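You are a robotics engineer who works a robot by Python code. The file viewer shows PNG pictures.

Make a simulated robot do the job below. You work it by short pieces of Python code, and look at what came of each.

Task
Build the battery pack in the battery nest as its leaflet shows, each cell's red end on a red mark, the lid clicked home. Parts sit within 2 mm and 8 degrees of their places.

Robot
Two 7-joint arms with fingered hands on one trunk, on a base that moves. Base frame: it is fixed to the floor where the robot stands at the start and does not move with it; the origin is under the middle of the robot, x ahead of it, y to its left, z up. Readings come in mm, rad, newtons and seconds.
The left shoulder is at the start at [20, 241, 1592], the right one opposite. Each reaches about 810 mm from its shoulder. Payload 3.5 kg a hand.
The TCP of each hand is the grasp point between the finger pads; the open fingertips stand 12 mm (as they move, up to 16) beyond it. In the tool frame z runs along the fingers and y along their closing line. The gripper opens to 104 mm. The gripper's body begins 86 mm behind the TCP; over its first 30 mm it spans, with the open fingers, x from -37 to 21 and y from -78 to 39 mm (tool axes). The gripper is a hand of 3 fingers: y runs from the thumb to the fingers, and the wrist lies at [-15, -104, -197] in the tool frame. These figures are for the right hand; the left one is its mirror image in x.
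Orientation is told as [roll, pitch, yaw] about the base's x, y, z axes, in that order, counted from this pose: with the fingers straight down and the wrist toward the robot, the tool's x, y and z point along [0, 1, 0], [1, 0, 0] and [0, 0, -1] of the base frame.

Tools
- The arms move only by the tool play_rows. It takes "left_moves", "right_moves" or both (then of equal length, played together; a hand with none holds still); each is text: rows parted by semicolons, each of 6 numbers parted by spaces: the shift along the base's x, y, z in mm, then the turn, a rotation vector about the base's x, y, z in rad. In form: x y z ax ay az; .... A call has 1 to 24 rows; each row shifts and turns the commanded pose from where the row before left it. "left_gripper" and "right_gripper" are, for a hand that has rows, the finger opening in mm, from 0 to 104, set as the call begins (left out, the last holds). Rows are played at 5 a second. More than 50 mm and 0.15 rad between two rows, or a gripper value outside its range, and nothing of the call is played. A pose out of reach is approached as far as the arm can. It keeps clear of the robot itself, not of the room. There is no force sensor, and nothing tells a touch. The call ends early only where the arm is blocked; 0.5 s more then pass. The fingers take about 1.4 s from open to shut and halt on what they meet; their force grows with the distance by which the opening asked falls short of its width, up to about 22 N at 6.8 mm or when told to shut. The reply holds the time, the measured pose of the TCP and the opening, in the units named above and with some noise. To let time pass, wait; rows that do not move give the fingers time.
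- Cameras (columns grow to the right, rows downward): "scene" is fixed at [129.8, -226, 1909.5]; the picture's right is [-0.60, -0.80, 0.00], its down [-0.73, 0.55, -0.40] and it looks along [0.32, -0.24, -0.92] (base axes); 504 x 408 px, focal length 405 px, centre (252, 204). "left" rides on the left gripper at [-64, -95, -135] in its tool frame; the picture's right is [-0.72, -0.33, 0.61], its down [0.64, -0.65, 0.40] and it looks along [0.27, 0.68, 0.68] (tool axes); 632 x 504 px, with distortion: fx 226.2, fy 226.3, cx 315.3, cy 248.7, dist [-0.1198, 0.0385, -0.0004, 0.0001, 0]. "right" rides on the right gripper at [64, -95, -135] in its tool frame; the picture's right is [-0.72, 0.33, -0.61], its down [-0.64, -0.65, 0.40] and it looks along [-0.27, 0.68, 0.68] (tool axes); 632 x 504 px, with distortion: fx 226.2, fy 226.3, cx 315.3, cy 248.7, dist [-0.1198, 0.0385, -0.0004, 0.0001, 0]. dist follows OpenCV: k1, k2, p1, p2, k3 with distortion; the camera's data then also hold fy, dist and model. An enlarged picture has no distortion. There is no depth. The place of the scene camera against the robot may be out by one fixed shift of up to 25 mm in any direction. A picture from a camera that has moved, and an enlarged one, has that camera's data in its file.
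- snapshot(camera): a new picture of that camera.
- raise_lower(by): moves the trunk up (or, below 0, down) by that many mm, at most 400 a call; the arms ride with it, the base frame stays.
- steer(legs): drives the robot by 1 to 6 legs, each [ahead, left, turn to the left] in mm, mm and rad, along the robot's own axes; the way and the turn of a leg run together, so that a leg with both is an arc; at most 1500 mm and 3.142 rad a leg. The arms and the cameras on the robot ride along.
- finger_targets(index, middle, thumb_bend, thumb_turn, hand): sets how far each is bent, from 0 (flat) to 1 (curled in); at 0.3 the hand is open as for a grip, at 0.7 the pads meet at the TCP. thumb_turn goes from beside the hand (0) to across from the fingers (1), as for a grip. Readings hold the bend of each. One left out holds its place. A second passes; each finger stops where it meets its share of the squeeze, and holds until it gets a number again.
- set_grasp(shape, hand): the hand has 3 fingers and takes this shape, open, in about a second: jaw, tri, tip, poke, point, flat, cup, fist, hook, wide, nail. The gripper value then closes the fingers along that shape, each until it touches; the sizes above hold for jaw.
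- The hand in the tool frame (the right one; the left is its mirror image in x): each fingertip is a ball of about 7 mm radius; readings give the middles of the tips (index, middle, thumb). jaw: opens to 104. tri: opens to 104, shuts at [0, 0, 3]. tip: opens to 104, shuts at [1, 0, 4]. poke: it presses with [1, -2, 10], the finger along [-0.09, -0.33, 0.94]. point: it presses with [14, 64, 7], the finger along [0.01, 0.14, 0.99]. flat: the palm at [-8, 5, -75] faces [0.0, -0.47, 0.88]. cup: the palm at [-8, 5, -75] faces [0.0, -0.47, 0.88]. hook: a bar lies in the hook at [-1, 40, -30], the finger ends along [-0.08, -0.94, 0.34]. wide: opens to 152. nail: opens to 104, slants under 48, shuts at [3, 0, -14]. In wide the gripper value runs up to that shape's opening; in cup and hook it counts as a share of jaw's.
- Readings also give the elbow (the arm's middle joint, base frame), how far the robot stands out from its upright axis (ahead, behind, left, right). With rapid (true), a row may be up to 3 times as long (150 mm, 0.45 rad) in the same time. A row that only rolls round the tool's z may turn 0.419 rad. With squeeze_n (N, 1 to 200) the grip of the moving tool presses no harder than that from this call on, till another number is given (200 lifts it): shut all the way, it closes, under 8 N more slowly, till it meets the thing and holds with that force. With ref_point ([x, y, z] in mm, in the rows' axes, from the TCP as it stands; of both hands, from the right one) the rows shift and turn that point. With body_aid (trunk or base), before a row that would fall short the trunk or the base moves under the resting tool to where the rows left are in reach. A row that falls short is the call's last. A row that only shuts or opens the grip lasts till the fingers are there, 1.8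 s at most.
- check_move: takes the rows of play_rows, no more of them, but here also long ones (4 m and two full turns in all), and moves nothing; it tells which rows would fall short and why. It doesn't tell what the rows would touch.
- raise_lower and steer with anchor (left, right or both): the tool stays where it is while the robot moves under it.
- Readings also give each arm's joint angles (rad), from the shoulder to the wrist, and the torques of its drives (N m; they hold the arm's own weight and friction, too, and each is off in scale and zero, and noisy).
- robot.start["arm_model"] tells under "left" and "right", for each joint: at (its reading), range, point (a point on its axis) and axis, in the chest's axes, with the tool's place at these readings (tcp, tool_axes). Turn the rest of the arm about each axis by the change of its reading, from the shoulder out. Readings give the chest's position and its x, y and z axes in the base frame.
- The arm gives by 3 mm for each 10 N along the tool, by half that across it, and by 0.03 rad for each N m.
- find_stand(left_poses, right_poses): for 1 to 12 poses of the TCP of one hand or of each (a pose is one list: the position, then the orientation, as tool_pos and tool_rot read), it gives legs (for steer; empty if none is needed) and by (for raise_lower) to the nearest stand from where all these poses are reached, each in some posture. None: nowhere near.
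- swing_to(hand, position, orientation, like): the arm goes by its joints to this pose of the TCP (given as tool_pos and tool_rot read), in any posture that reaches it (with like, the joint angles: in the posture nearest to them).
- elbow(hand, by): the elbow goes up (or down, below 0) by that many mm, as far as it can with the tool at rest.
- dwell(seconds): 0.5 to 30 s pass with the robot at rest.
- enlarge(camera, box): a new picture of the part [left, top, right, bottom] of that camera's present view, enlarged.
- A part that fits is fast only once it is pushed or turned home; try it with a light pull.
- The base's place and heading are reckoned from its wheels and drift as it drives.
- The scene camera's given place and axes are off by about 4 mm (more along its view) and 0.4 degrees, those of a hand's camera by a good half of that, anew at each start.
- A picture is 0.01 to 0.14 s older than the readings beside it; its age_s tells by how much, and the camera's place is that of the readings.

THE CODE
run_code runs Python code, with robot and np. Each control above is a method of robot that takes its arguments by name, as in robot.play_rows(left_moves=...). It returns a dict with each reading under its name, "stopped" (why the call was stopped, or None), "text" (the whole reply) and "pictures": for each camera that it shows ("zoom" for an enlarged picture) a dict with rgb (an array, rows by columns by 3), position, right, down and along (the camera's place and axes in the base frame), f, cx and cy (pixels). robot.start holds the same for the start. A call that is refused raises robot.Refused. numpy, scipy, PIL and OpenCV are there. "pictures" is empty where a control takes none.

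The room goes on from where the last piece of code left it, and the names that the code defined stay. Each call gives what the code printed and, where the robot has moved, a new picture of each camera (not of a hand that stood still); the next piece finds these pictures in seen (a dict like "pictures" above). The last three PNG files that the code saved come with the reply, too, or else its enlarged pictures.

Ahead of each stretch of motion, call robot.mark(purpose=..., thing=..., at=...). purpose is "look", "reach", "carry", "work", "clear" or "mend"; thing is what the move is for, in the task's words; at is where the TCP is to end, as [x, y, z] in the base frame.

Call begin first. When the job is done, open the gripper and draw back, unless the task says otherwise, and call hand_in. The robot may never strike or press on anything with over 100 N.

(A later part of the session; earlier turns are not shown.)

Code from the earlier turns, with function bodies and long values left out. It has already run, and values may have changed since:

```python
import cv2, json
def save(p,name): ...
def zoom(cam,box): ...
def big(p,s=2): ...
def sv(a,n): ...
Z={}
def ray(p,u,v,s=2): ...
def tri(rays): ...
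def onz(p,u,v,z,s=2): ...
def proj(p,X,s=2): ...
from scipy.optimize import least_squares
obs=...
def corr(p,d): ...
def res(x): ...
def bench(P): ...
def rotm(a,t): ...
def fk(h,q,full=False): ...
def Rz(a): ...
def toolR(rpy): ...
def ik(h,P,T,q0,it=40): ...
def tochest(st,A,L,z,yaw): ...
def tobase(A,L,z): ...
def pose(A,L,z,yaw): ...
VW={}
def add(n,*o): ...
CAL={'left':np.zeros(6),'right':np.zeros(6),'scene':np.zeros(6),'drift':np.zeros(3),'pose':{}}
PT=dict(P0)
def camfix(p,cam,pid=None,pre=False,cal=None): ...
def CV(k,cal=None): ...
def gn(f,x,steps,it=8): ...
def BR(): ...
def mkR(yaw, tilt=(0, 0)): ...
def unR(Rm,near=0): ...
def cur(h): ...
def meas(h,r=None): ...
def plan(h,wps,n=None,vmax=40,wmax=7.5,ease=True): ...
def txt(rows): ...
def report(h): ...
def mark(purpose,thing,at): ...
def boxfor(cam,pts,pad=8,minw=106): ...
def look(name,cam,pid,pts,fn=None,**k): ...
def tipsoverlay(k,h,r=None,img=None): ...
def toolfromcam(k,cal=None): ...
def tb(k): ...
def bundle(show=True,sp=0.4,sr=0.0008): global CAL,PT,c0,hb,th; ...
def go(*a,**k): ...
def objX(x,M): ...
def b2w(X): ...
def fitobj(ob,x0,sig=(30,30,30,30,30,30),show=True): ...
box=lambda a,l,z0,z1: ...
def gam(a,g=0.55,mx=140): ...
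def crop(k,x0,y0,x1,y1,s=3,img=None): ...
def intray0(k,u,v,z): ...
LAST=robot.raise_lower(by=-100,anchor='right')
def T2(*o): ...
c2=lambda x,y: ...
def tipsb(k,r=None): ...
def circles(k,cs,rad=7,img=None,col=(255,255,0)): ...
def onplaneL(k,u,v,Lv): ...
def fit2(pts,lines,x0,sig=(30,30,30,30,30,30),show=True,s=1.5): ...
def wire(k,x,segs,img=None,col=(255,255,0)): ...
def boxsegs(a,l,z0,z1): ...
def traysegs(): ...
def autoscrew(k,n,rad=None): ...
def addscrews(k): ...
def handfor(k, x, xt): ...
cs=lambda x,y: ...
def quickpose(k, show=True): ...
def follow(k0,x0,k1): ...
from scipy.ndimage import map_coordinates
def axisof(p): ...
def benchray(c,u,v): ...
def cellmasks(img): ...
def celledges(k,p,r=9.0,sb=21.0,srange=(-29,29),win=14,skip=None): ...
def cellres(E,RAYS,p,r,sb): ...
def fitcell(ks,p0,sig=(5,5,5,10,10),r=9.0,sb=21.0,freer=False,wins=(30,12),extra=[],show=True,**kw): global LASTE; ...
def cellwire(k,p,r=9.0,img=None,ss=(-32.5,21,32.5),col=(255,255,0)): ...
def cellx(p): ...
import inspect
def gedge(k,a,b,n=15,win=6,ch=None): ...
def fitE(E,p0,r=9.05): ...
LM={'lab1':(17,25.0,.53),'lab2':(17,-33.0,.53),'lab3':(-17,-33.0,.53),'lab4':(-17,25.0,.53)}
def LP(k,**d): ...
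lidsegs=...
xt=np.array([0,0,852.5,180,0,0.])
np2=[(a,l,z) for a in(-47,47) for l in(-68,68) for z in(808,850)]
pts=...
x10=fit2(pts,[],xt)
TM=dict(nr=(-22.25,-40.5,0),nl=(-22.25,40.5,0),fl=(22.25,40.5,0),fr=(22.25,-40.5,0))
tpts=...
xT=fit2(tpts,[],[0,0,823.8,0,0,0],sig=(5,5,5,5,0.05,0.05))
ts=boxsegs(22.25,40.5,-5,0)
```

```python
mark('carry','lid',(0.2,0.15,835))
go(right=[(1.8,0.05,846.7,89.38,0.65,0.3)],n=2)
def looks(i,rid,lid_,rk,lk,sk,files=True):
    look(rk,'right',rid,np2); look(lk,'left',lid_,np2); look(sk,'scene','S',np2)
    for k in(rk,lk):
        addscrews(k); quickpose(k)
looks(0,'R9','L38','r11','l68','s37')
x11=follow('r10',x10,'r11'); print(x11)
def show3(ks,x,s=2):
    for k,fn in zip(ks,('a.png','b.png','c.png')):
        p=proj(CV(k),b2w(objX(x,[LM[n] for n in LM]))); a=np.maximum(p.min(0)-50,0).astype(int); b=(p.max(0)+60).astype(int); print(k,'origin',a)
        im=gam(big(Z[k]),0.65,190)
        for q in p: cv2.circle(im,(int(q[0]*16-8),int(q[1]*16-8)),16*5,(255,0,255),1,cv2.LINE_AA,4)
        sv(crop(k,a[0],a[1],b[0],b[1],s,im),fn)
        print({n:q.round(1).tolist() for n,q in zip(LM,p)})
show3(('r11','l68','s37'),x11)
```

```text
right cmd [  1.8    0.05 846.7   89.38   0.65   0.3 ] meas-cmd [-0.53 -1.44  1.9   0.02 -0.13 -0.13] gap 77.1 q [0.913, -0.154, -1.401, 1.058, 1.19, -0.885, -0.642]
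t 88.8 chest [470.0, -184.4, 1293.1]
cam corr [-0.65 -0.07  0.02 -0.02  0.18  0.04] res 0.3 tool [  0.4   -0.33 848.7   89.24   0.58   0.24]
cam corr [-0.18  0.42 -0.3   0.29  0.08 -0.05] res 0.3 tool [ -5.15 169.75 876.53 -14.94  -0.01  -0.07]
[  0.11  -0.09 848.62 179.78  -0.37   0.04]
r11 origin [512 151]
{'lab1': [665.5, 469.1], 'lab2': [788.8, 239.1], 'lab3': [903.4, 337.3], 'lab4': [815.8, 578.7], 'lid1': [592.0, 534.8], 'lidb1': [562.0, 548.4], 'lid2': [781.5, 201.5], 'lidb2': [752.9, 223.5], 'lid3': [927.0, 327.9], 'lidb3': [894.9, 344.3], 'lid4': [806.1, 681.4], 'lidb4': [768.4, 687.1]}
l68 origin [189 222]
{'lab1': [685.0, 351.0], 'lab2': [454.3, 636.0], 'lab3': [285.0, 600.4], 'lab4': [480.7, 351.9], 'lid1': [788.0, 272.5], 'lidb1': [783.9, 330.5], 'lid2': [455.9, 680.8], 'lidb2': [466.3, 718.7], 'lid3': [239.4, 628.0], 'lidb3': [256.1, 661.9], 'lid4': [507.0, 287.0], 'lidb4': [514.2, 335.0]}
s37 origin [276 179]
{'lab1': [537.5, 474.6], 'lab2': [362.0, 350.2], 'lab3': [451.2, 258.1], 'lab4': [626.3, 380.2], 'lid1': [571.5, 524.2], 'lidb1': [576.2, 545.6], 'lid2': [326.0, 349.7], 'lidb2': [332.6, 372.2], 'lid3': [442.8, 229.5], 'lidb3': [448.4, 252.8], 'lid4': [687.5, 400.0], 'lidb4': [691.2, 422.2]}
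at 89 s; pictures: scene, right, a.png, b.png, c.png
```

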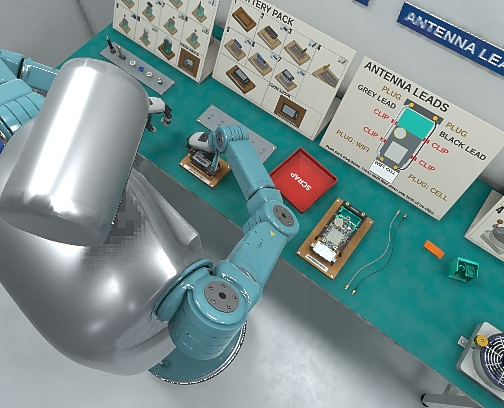

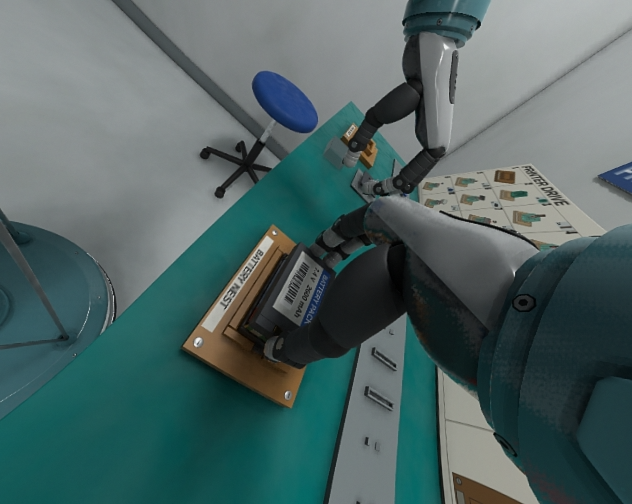

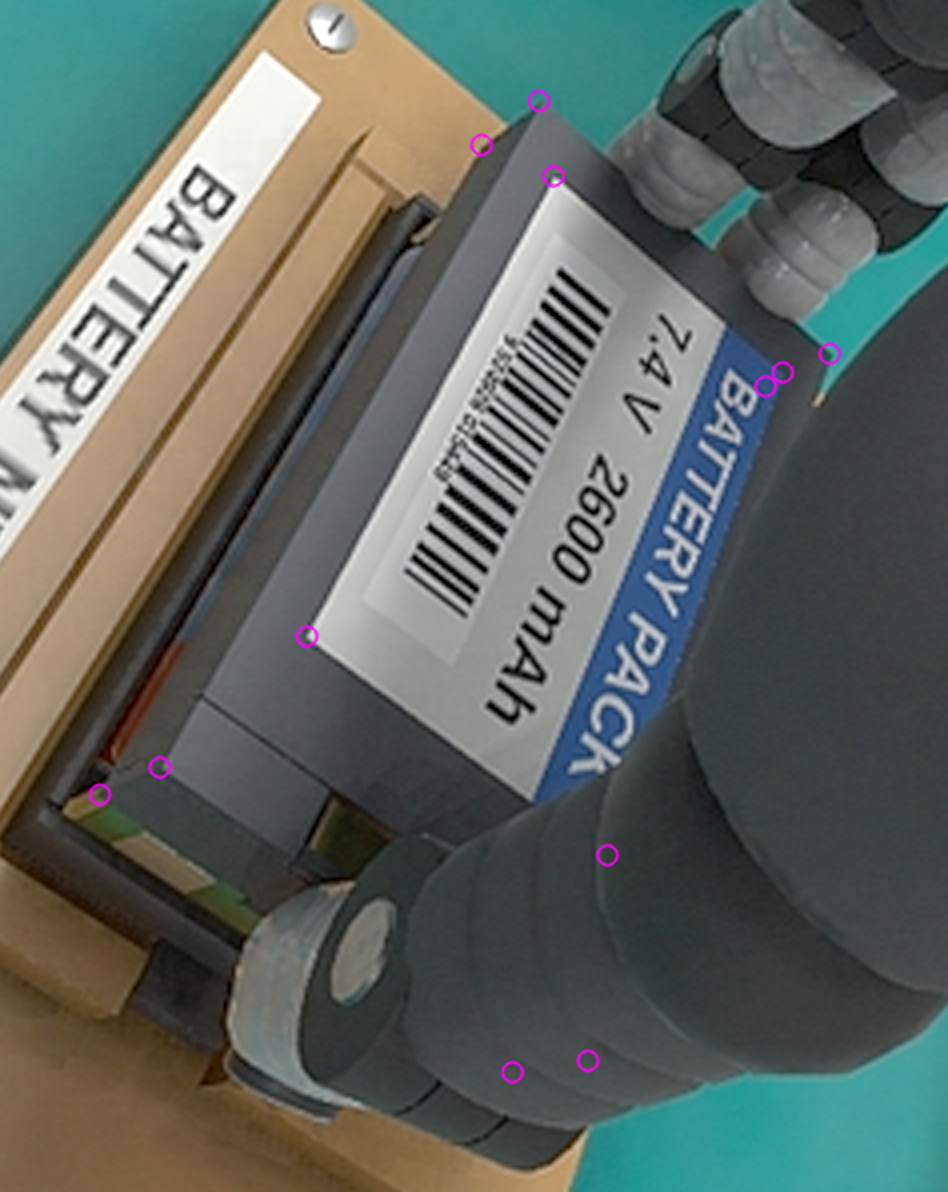

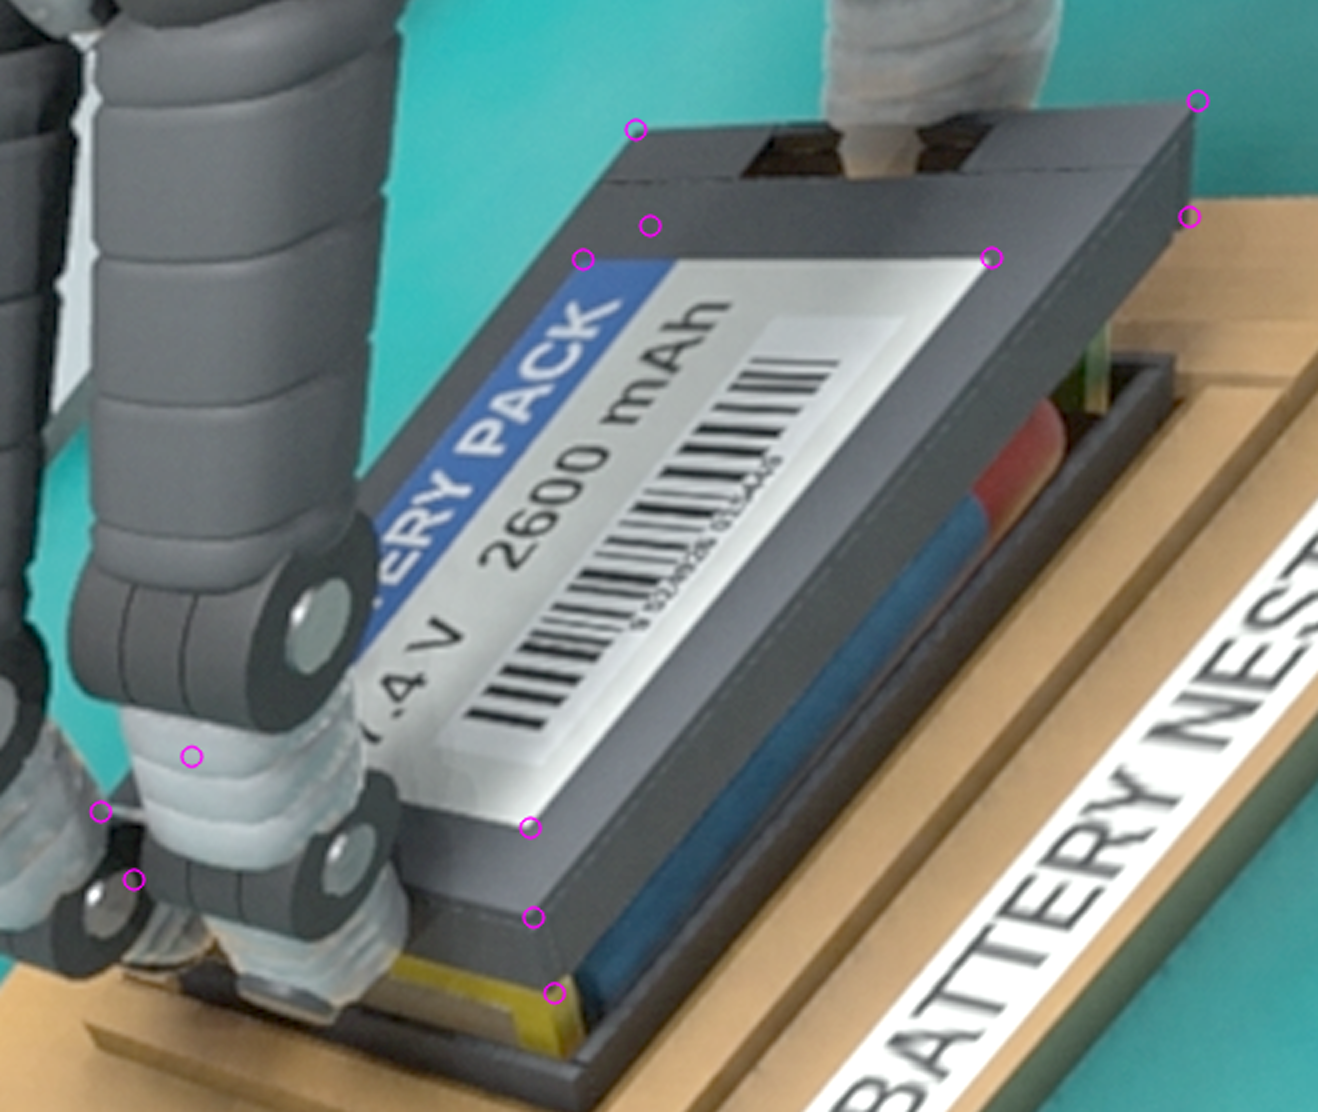

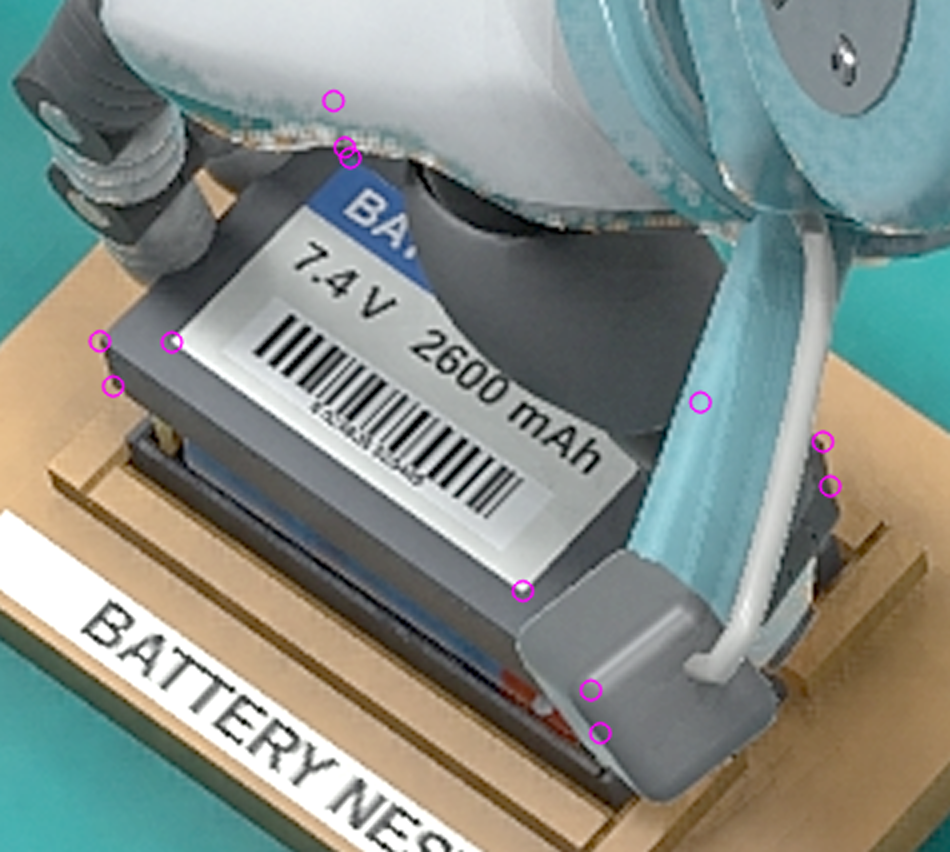

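```python
mark('carry','lid',(0.2,0.15,835))
go(right=[(1.85,0.3,833.2,89.35,0.9,0.3)],n=5)
print(LAST['right_fingertips'],LAST['right_joint torques'])
looks(0,'R10','L39','r12','l69','s38')
x12=follow('r10',x10,'r12'); print(x12)
show3(('r12','l69','s38'),x12)
```

```text
right cmd [  1.85   0.3  833.2   89.35   0.9    0.3 ] meas-cmd [-0.72  0.87  2.1  -0.06  0.13 -0.03] gap 76.6 q [0.925, -0.164, -1.456, 1.004, 1.258, -0.826, -0.679]
t 90.1 chest [469.8, -184.2, 1293.0]
[[5.6, 45.8, 4.2], [-10.9, 45.9, 3.5], [-0.4, -46.0, 3.8]] [10.5, -4.24, 2.54, 2.57, 0.02, 0.22, -0.02]
cam corr [-0.67  0.57 -0.72  0.24  0.36  0.08] res 0.3 tool [  0.65   0.41 836.64  89.21   1.11   0.34]
cam corr [-0.19  0.43 -0.29  0.27  0.09  0.02] res 0.3 tool [ -5.29 169.59 876.57 -14.93  -0.01  -0.09]
[  0.36   0.65 836.56 179.74   0.17   0.15]
r12 origin [494 173]
{'lab1': [644.2, 481.1], 'lab2': [762.8, 259.8], 'lab3': [873.0, 354.2], 'lab4': [788.8, 586.4], 'lid1': [573.5, 544.2], 'lidb1': [544.7, 557.3], 'lid2': [755.8, 223.7], 'lidb2': [728.2, 244.8], 'lid3': [895.7, 345.2], 'lidb3': [864.9, 361.0], 'lid4': [779.4, 685.3], 'lidb4': [743.1, 690.8]}
l69 origin [208 290]
{'lab1': [683.6, 411.9], 'lab2': [464.7, 678.1], 'lab3': [302.6, 638.7], 'lab4': [490.0, 405.1], 'lid1': [780.6, 340.4], 'lidb1': [777.0, 392.7], 'lid2': [466.1, 720.9], 'lidb2': [475.6, 755.7], 'lid3': [258.8, 663.9], 'lidb3': [274.1, 695.3], 'lid4': [515.1, 343.2], 'lidb4': [521.7, 387.3]}
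s38 origin [281 201]
{'lab1': [541.1, 496.1], 'lab2': [367.0, 371.4], 'lab3': [455.4, 280.1], 'lab4': [629.1, 402.6], 'lid1': [574.8, 545.6], 'lidb1': [579.0, 566.5], 'lid2': [331.2, 370.8], 'lidb2': [337.4, 392.7], 'lid3': [447.1, 251.6], 'lidb3': [452.2, 274.3], 'lid4': [689.7, 422.5], 'lidb4': [693.0, 444.1]}
at 90 s; pictures: scene, right, a.png, b.png, c.png
```

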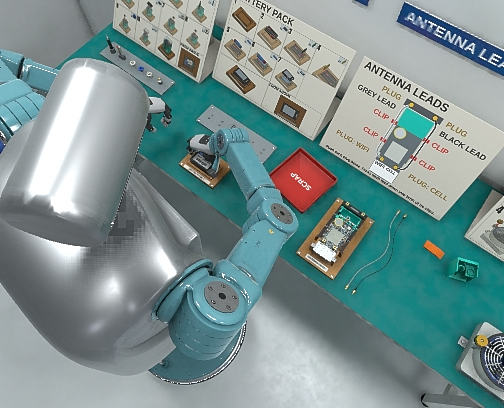

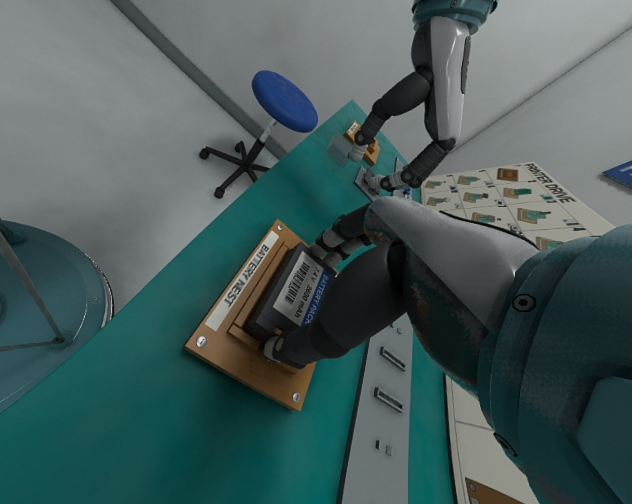

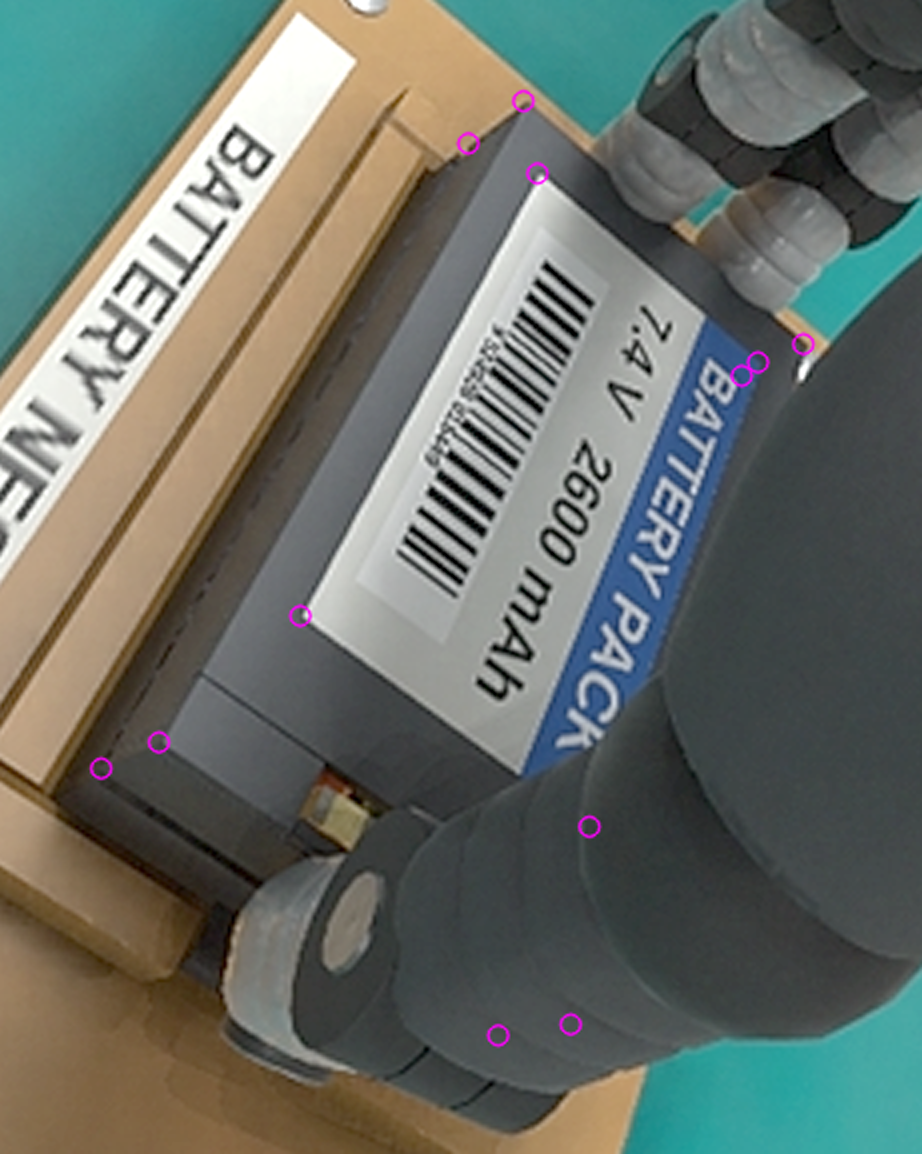

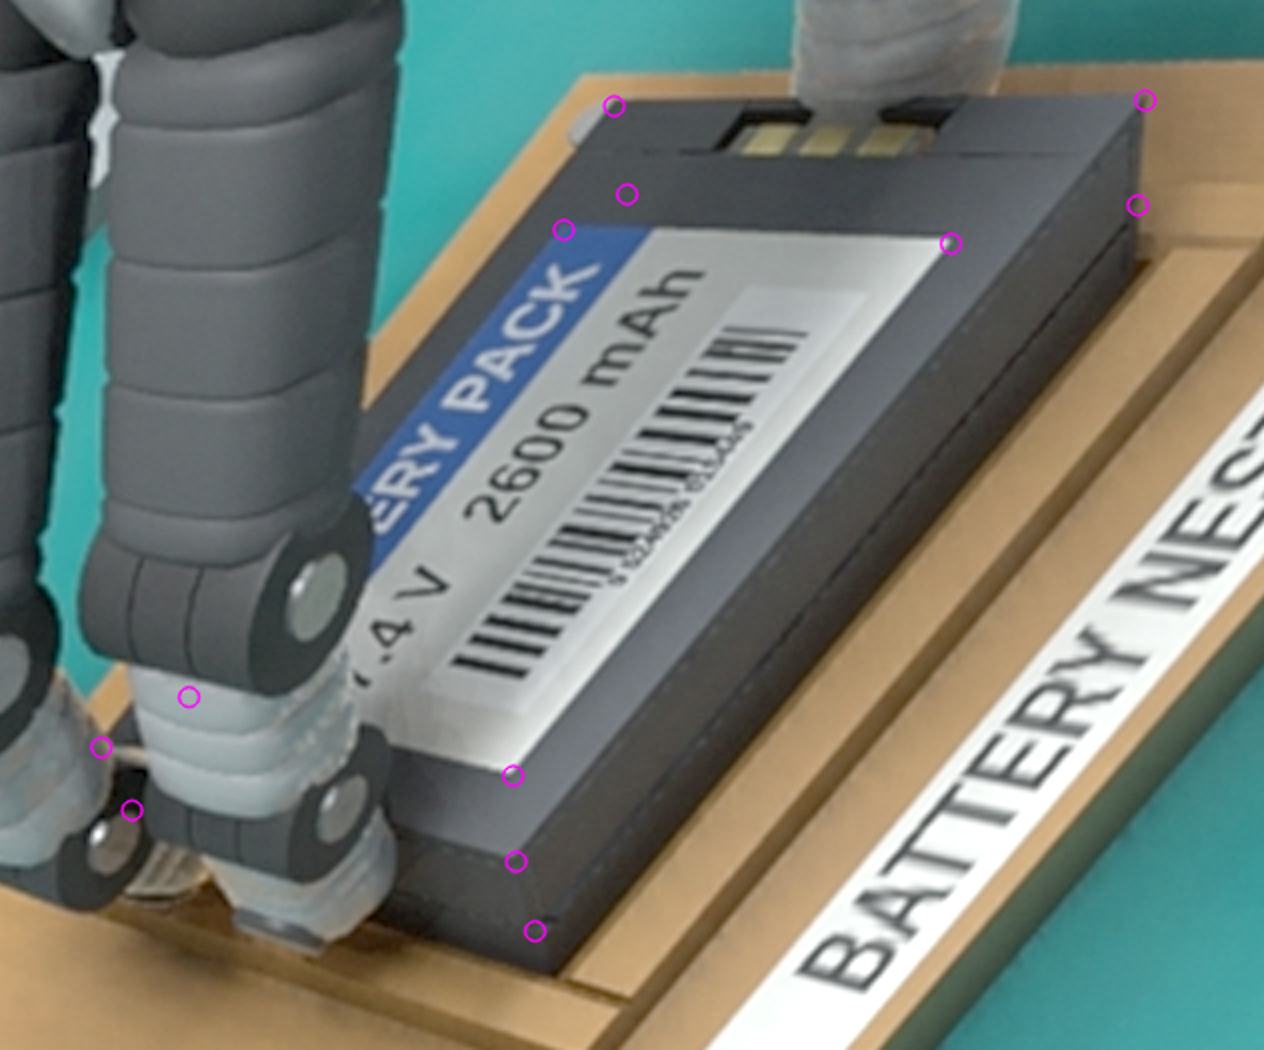

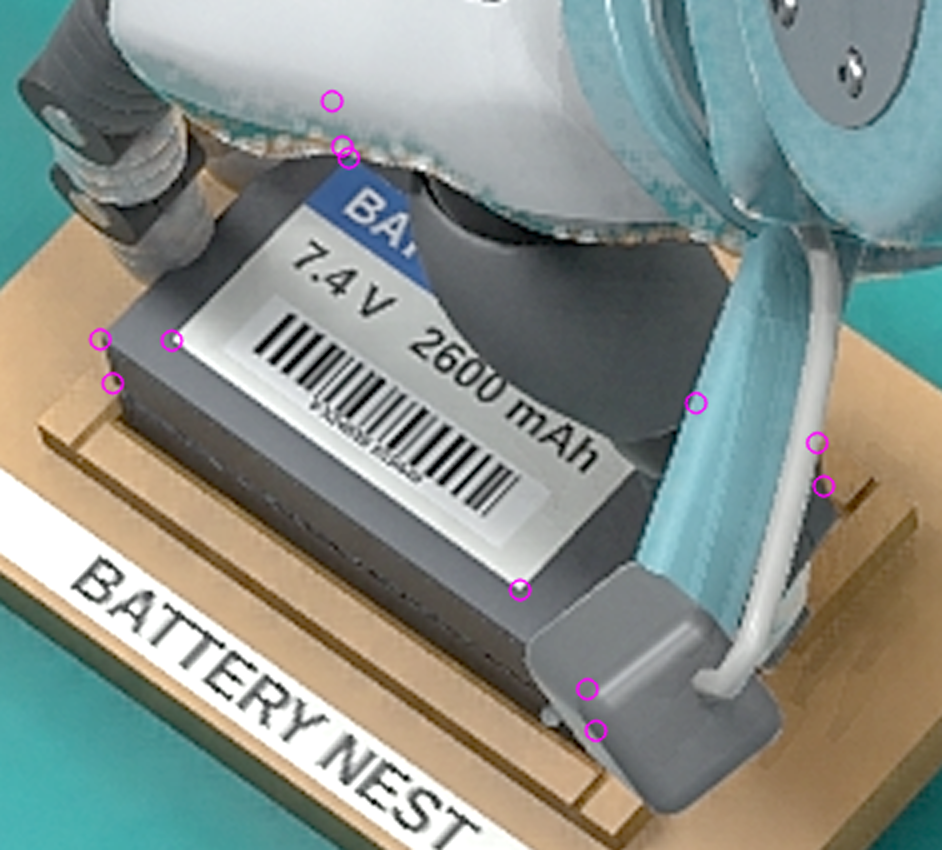

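```python
mark('work','lid',(0.2,0.15,835))
c=cur('right'); c[1]-=0.3; c[2]-=5.5
go(right=[c],n=4,hold=2,sq=14,rg=0)
print(LAST['right_fingertips'],LAST['right_joint torques'])
looks(0,'R11','L40','r13','l70','s39')
x13=follow('r10',x10,'r13'); print(x13)
show3(('r13','l70','s39'),np.array([0.1,0.2,835,179.6,0,0]))
```

```text
right cmd [  1.85  -0.   827.7   89.35   0.9    0.3 ] meas-cmd [-0.84  1.1   6.3  -0.01  0.25 -0.14] gap 74.9 q [0.922, -0.169, -1.452, 0.991, 1.262, -0.82, -0.693]
t 91.4 chest [469.4, -183.8, 1293.0]
[[6.5, 45.7, 3.8], [-10.5, 44.9, 4.9], [1.4, -45.5, 3.1]] [7.75, -2.85, 0.93, 0.73, -0.33, -0.05, -0.12]
cam corr [-0.29  0.01 -0.52 -0.05  0.25  0.3 ] res 0.5 tool [  0.86   1.14 835.04  89.24   1.26   0.3 ]
cam corr [-0.17  0.41 -0.4   0.31  0.08  0.05] res 0.4 tool [ -5.64 169.35 876.59 -14.92  -0.    -0.1 ]
[  0.58   1.39 834.96 179.78   0.32   0.1 ]
r13 origin [484 175]
{'lab1': [635.0, 482.4], 'lab2': [754.3, 261.6], 'lab3': [864.6, 356.0], 'lab4': [779.9, 588.2], 'lid1': [563.7, 545.7], 'lidb1': [535.0, 559.0], 'lid2': [747.4, 225.6], 'lidb2': [720.0, 246.8], 'lid3': [887.3, 347.0], 'lidb3': [856.6, 362.9], 'lid4': [770.4, 687.4], 'lidb4': [734.2, 693.1]}
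l70 origin [211 293]
{'lab1': [686.5, 415.2], 'lab2': [467.2, 681.3], 'lab3': [305.4, 640.8], 'lab4': [493.2, 407.0], 'lid1': [783.7, 343.9], 'lidb1': [780.0, 395.8], 'lid2': [468.5, 724.3], 'lidb2': [477.9, 758.5], 'lid3': [261.5, 665.8], 'lidb3': [276.7, 696.9], 'lid4': [518.5, 344.7], 'lidb4': [525.0, 388.5]}
s39 origin [282 206]
{'lab1': [542.1, 500.9], 'lab2': [368.6, 376.2], 'lab3': [457.2, 284.9], 'lab4': [630.2, 407.4], 'lid1': [575.7, 550.4], 'lidb1': [580.1, 571.1], 'lid2': [333.0, 375.5], 'lidb2': [339.3, 397.4], 'lid3': [448.9, 256.4], 'lidb3': [454.3, 279.0], 'lid4': [690.8, 427.3], 'lidb4': [694.2, 448.9]}
at 91 s; pictures: scene, a.png, b.png, c.png
```

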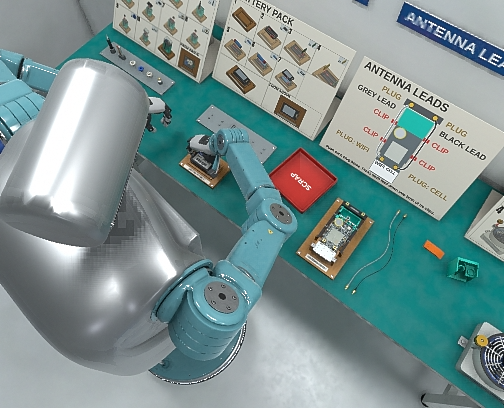

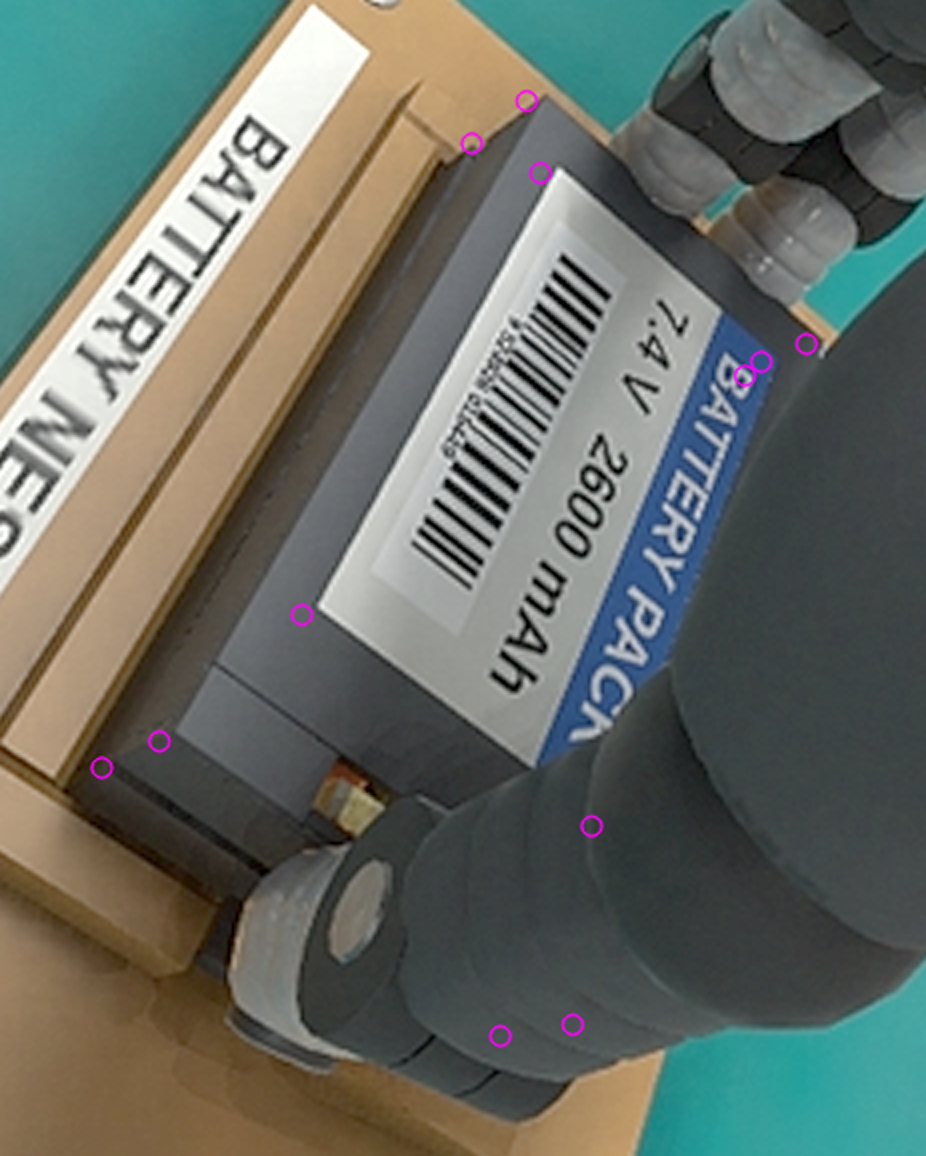

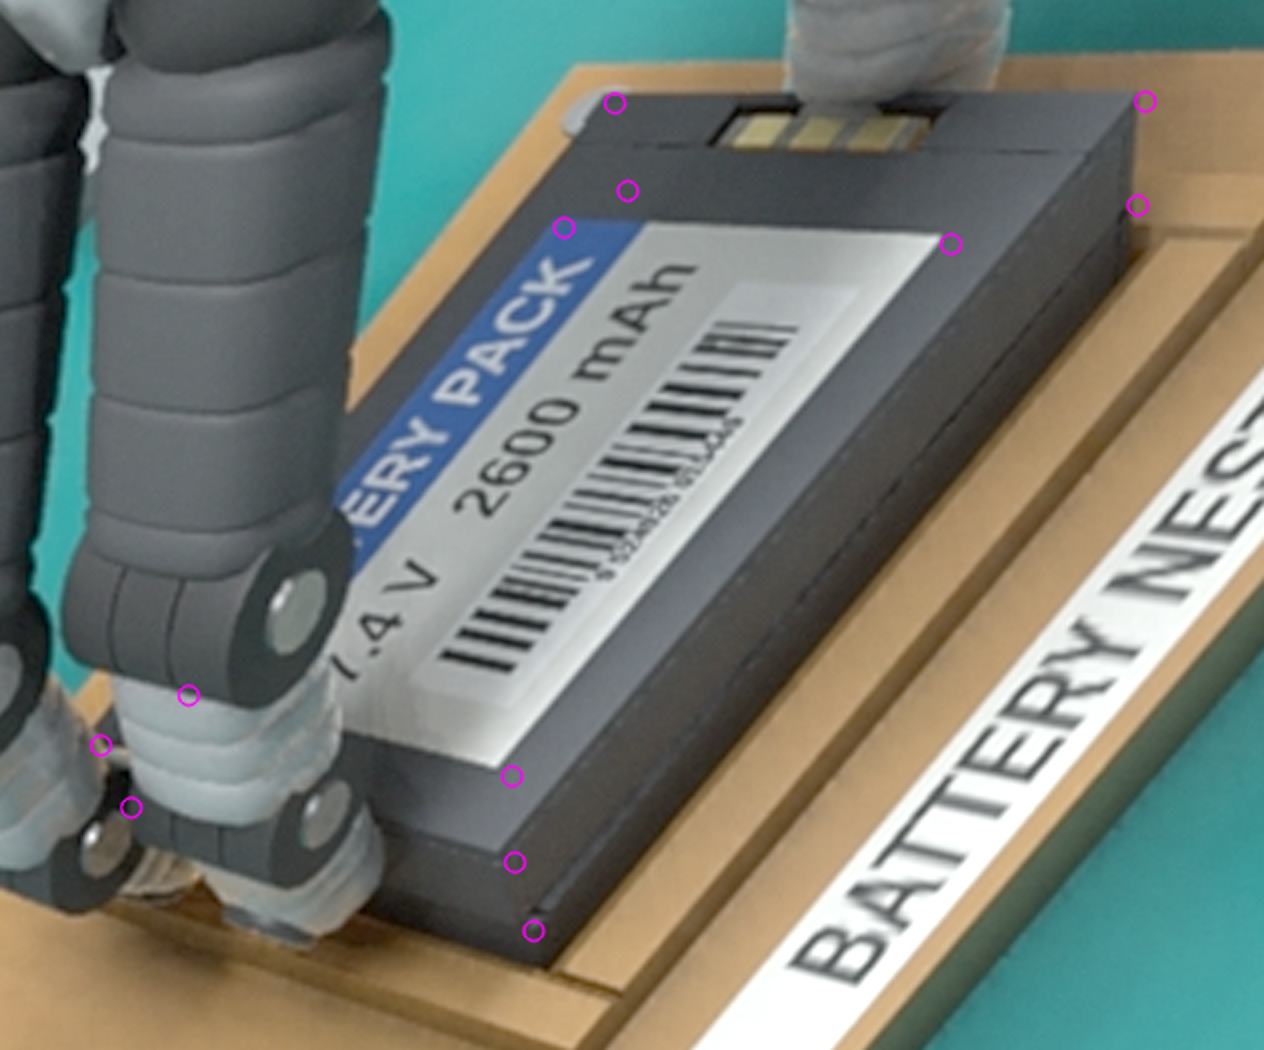

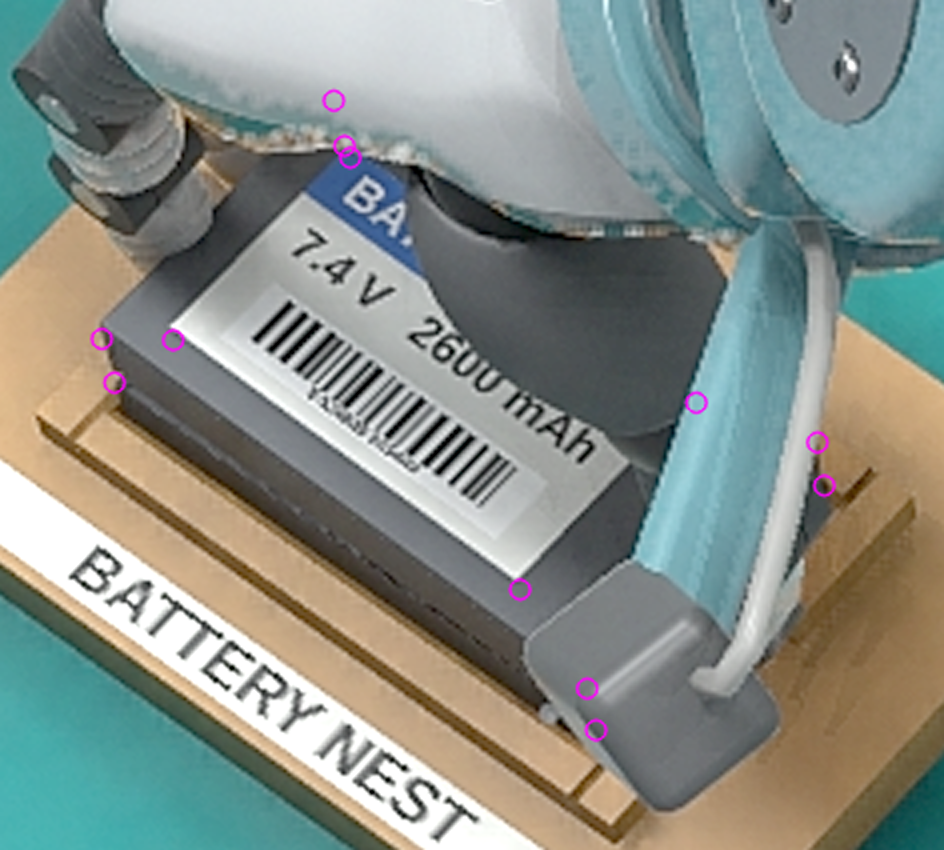

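```python
def labedges(k,x,win=9):
    img=cv2.GaussianBlur(big(Z[k]).astype(float),(0,0),1.0); g=img.mean(2); c=CV(k); out=[]
    cen=proj(c,b2w(objX(x,(0,0,.53))))[0]
    segs=[('lab1','lab2',np.linspace(.04,.96,24)),('lab2','lab3',np.linspace(.06,.66,10)),('lab1','lab4',np.linspace(.06,.66,10))]
    for n1,n2,ss in segs:
        a,b=proj(c,b2w(objX(x,[LM[n1],LM[n2]]))); t=(b-a)/np.linalg.norm(b-a); nn=np.array([t[1],-t[0]]); nn*=np.sign(nn@(a-cen))
        for s in ss:
            p=proj(c,b2w(objX(x,np.array(LM[n1])*(1-s)+np.array(LM[n2])*s)))[0]; ts=np.arange(-win,win+.01,.25); xy=p+ts[:,None]*nn-0.5
            v=map_coordinates(g,[xy[:,1],xy[:,0]],order=1); hi,lo=np.median(v[:8]),np.median(v[-8:])
            if hi<1.7*lo or hi<75 or lo<25: continue
            m=(hi+lo)/2; i=np.where((v[:-1]>=m)&(v[1:]<m))[0]
            if len(i)!=1: continue
            i=i[0]; q=p+nn*(ts[i]+.25*(v[i]-m)/(v[i]-v[i+1])); out.append((k,LM[n1],LM[n2],q[0],q[1]))
    return out
def fitlid(ks,x0,show=True):
    x=np.array(x0,float)
    for win in(12,7):
        E=sum([labedges(k,x,win) for k in ks],[]); C={k:CV(k) for k in ks}
        def f(y):
            r=[]
            for k,m1,m2,u,v in E:
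                a,b=proj(C[k],b2w(objX(y,[m1,m2]))); d=(b-a)/np.linalg.norm(b-a); r.append(d[0]*(v-a[1])-d[1]*(u-a[0]))
            return np.r_[r,(y-x0)/5]
        o=least_squares(f,x,loss='cauchy',f_scale=1.0); x=o.x
    if show: print(ks,x,{k:(sum(e[0]==k for e in E),round(float(np.median([abs(r) for r,e in zip(o.fun,E) if e[0]==k] or [0])),2)) for k in ks})
    return x
xa=fitlid(('r10','l67','s36'),x10); xb=fitlid(('r11','l68','s37'),x11); xc=fitlid(('r12','l69','s38'),x12); xd=fitlid(('r13','l70','s39'),[0.9,0.8,836.2,179.6,0,0])
look('l71','left','L40',[(a,l,z) for a in(-25,25) for l in(-43,43) for z in(818,838)],pad=1.05) if False else None
sv(gam(crop('l70',380,300,830,800,2.5),0.7,110),'a.png'); sv(gam(crop('r13',490,430,700,660,5),0.7,110),'b.png')
```

```text
('r10', 'l67', 's36') [ -1.8   -0.41 853.33 179.57   0.23   0.07] {'r10': (28, 0.52), 'l67': (37, 0.11), 's36': (39, 0.72)}
('r11', 'l68', 's37') [  0.21  -0.12 848.54 179.64  -0.16  -0.01] {'r11': (31, 0.25), 'l68': (37, 0.07), 's37': (38, 0.43)}
('r12', 'l69', 's38') [  0.46   0.52 836.96 179.58   0.12  -0.25] {'r12': (33, 0.24), 'l69': (37, 0.07), 's38': (38, 0.39)}
('r13', 'l70', 's39') [  0.56   0.66 836.7  179.15   0.32  -0.14] {'r13': (32, 0.4), 'l70': (37, 0.08), 's39': (38, 0.43)}
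at 91 s; pictures: a.png, b.png
```

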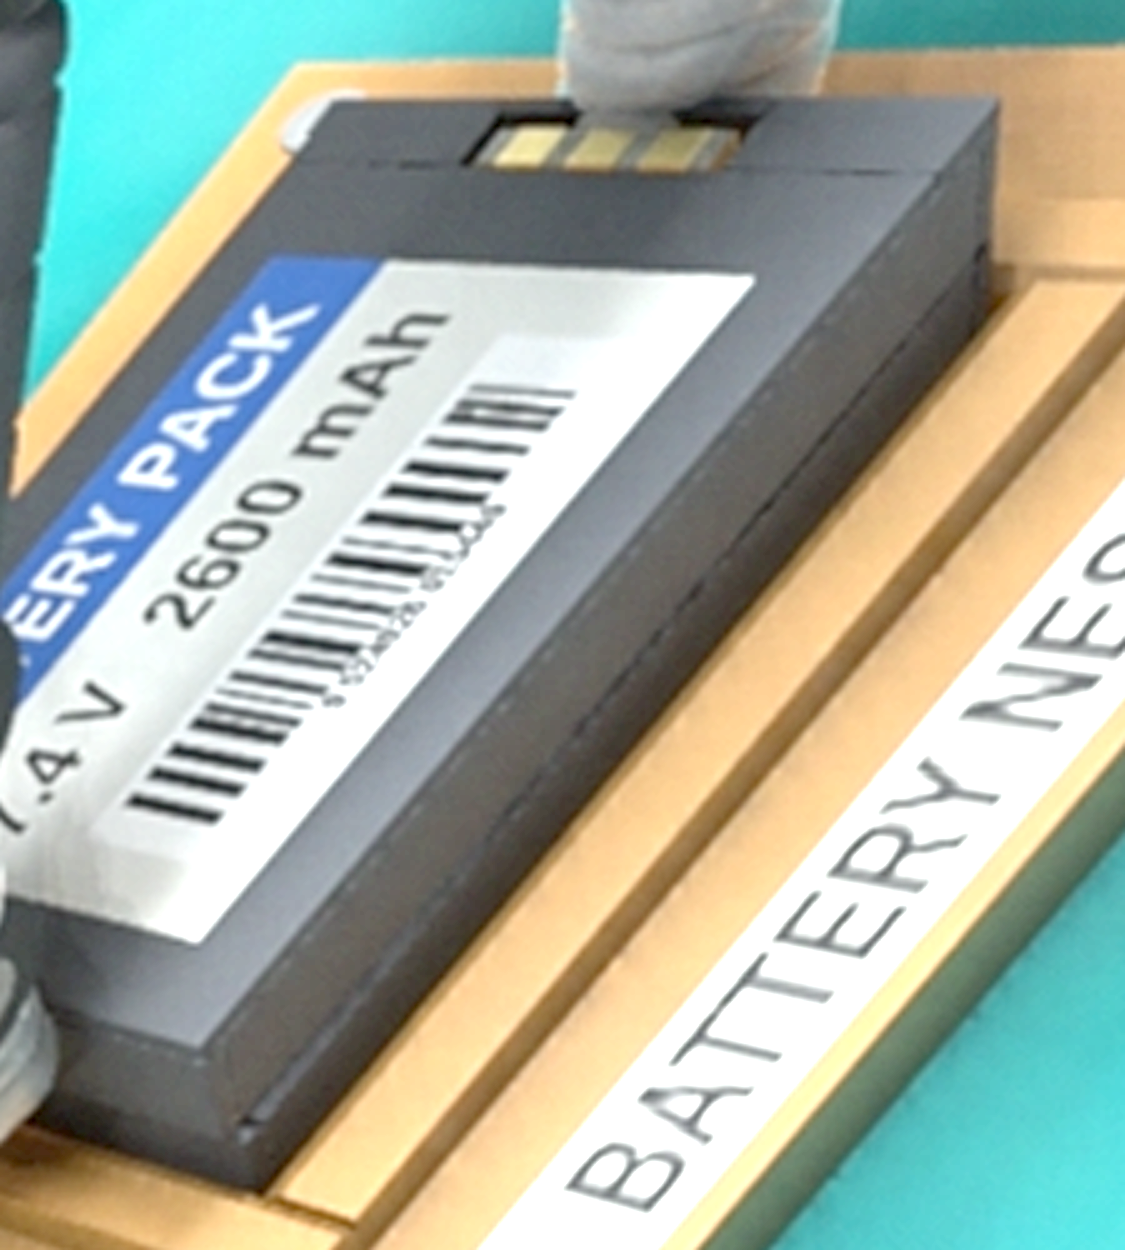

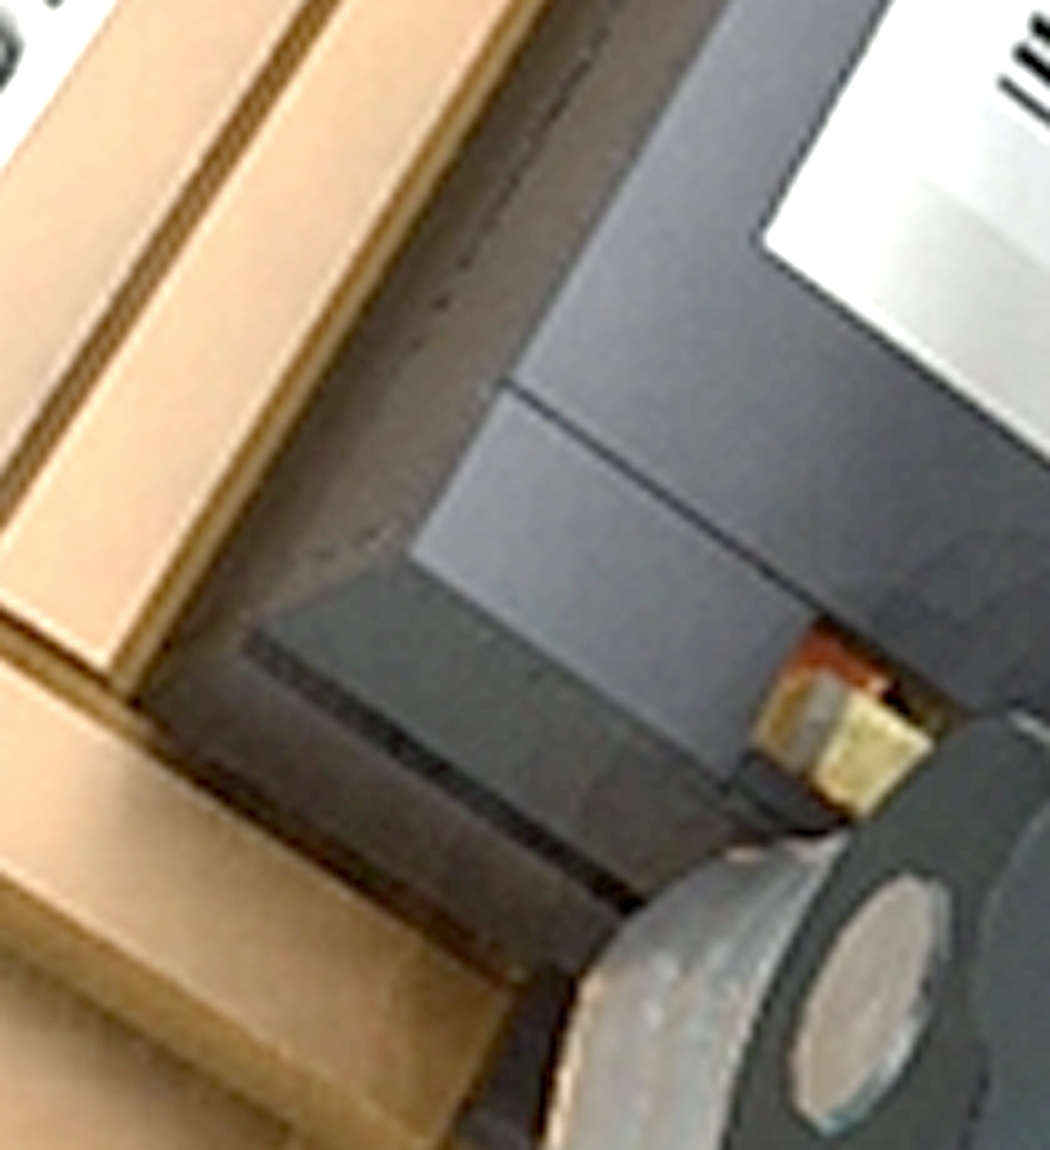

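```python
look('l71','left','L40',[(a,l,z) for a in(-24,-5) for l in(20,42) for z in(818,838)])
look('l72','left','L40',[(a,l,z) for a in(-24,-5) for l in(-20,-42) for z in(818,838)])
look('r14','right','R11',[(a,l,z) for a in(-24,-5) for l in(-20,-42) for z in(818,838)])
for k,fn in zip(('l71','l72','r14'),('a.png','b.png','c.png')):
    im=gam(big(Z[k]),0.7,110)
    for X,col in ((objX(xT,list(TM.values())),(255,0,0)),(objX(xd,[LM[n] for n in LM]),(255,0,255))):
        for q in proj(CV(k),b2w(X)): cv2.circle(im,(int(q[0]*16-8),int(q[1]*16-8)),16*4,col,1,cv2.LINE_AA,4)
    sv(im,fn); print(Z[k]['f'])
```

```text
1163.9
1160.3
1265.7
at 91 s; pictures: a.png, b.png, c.png
```

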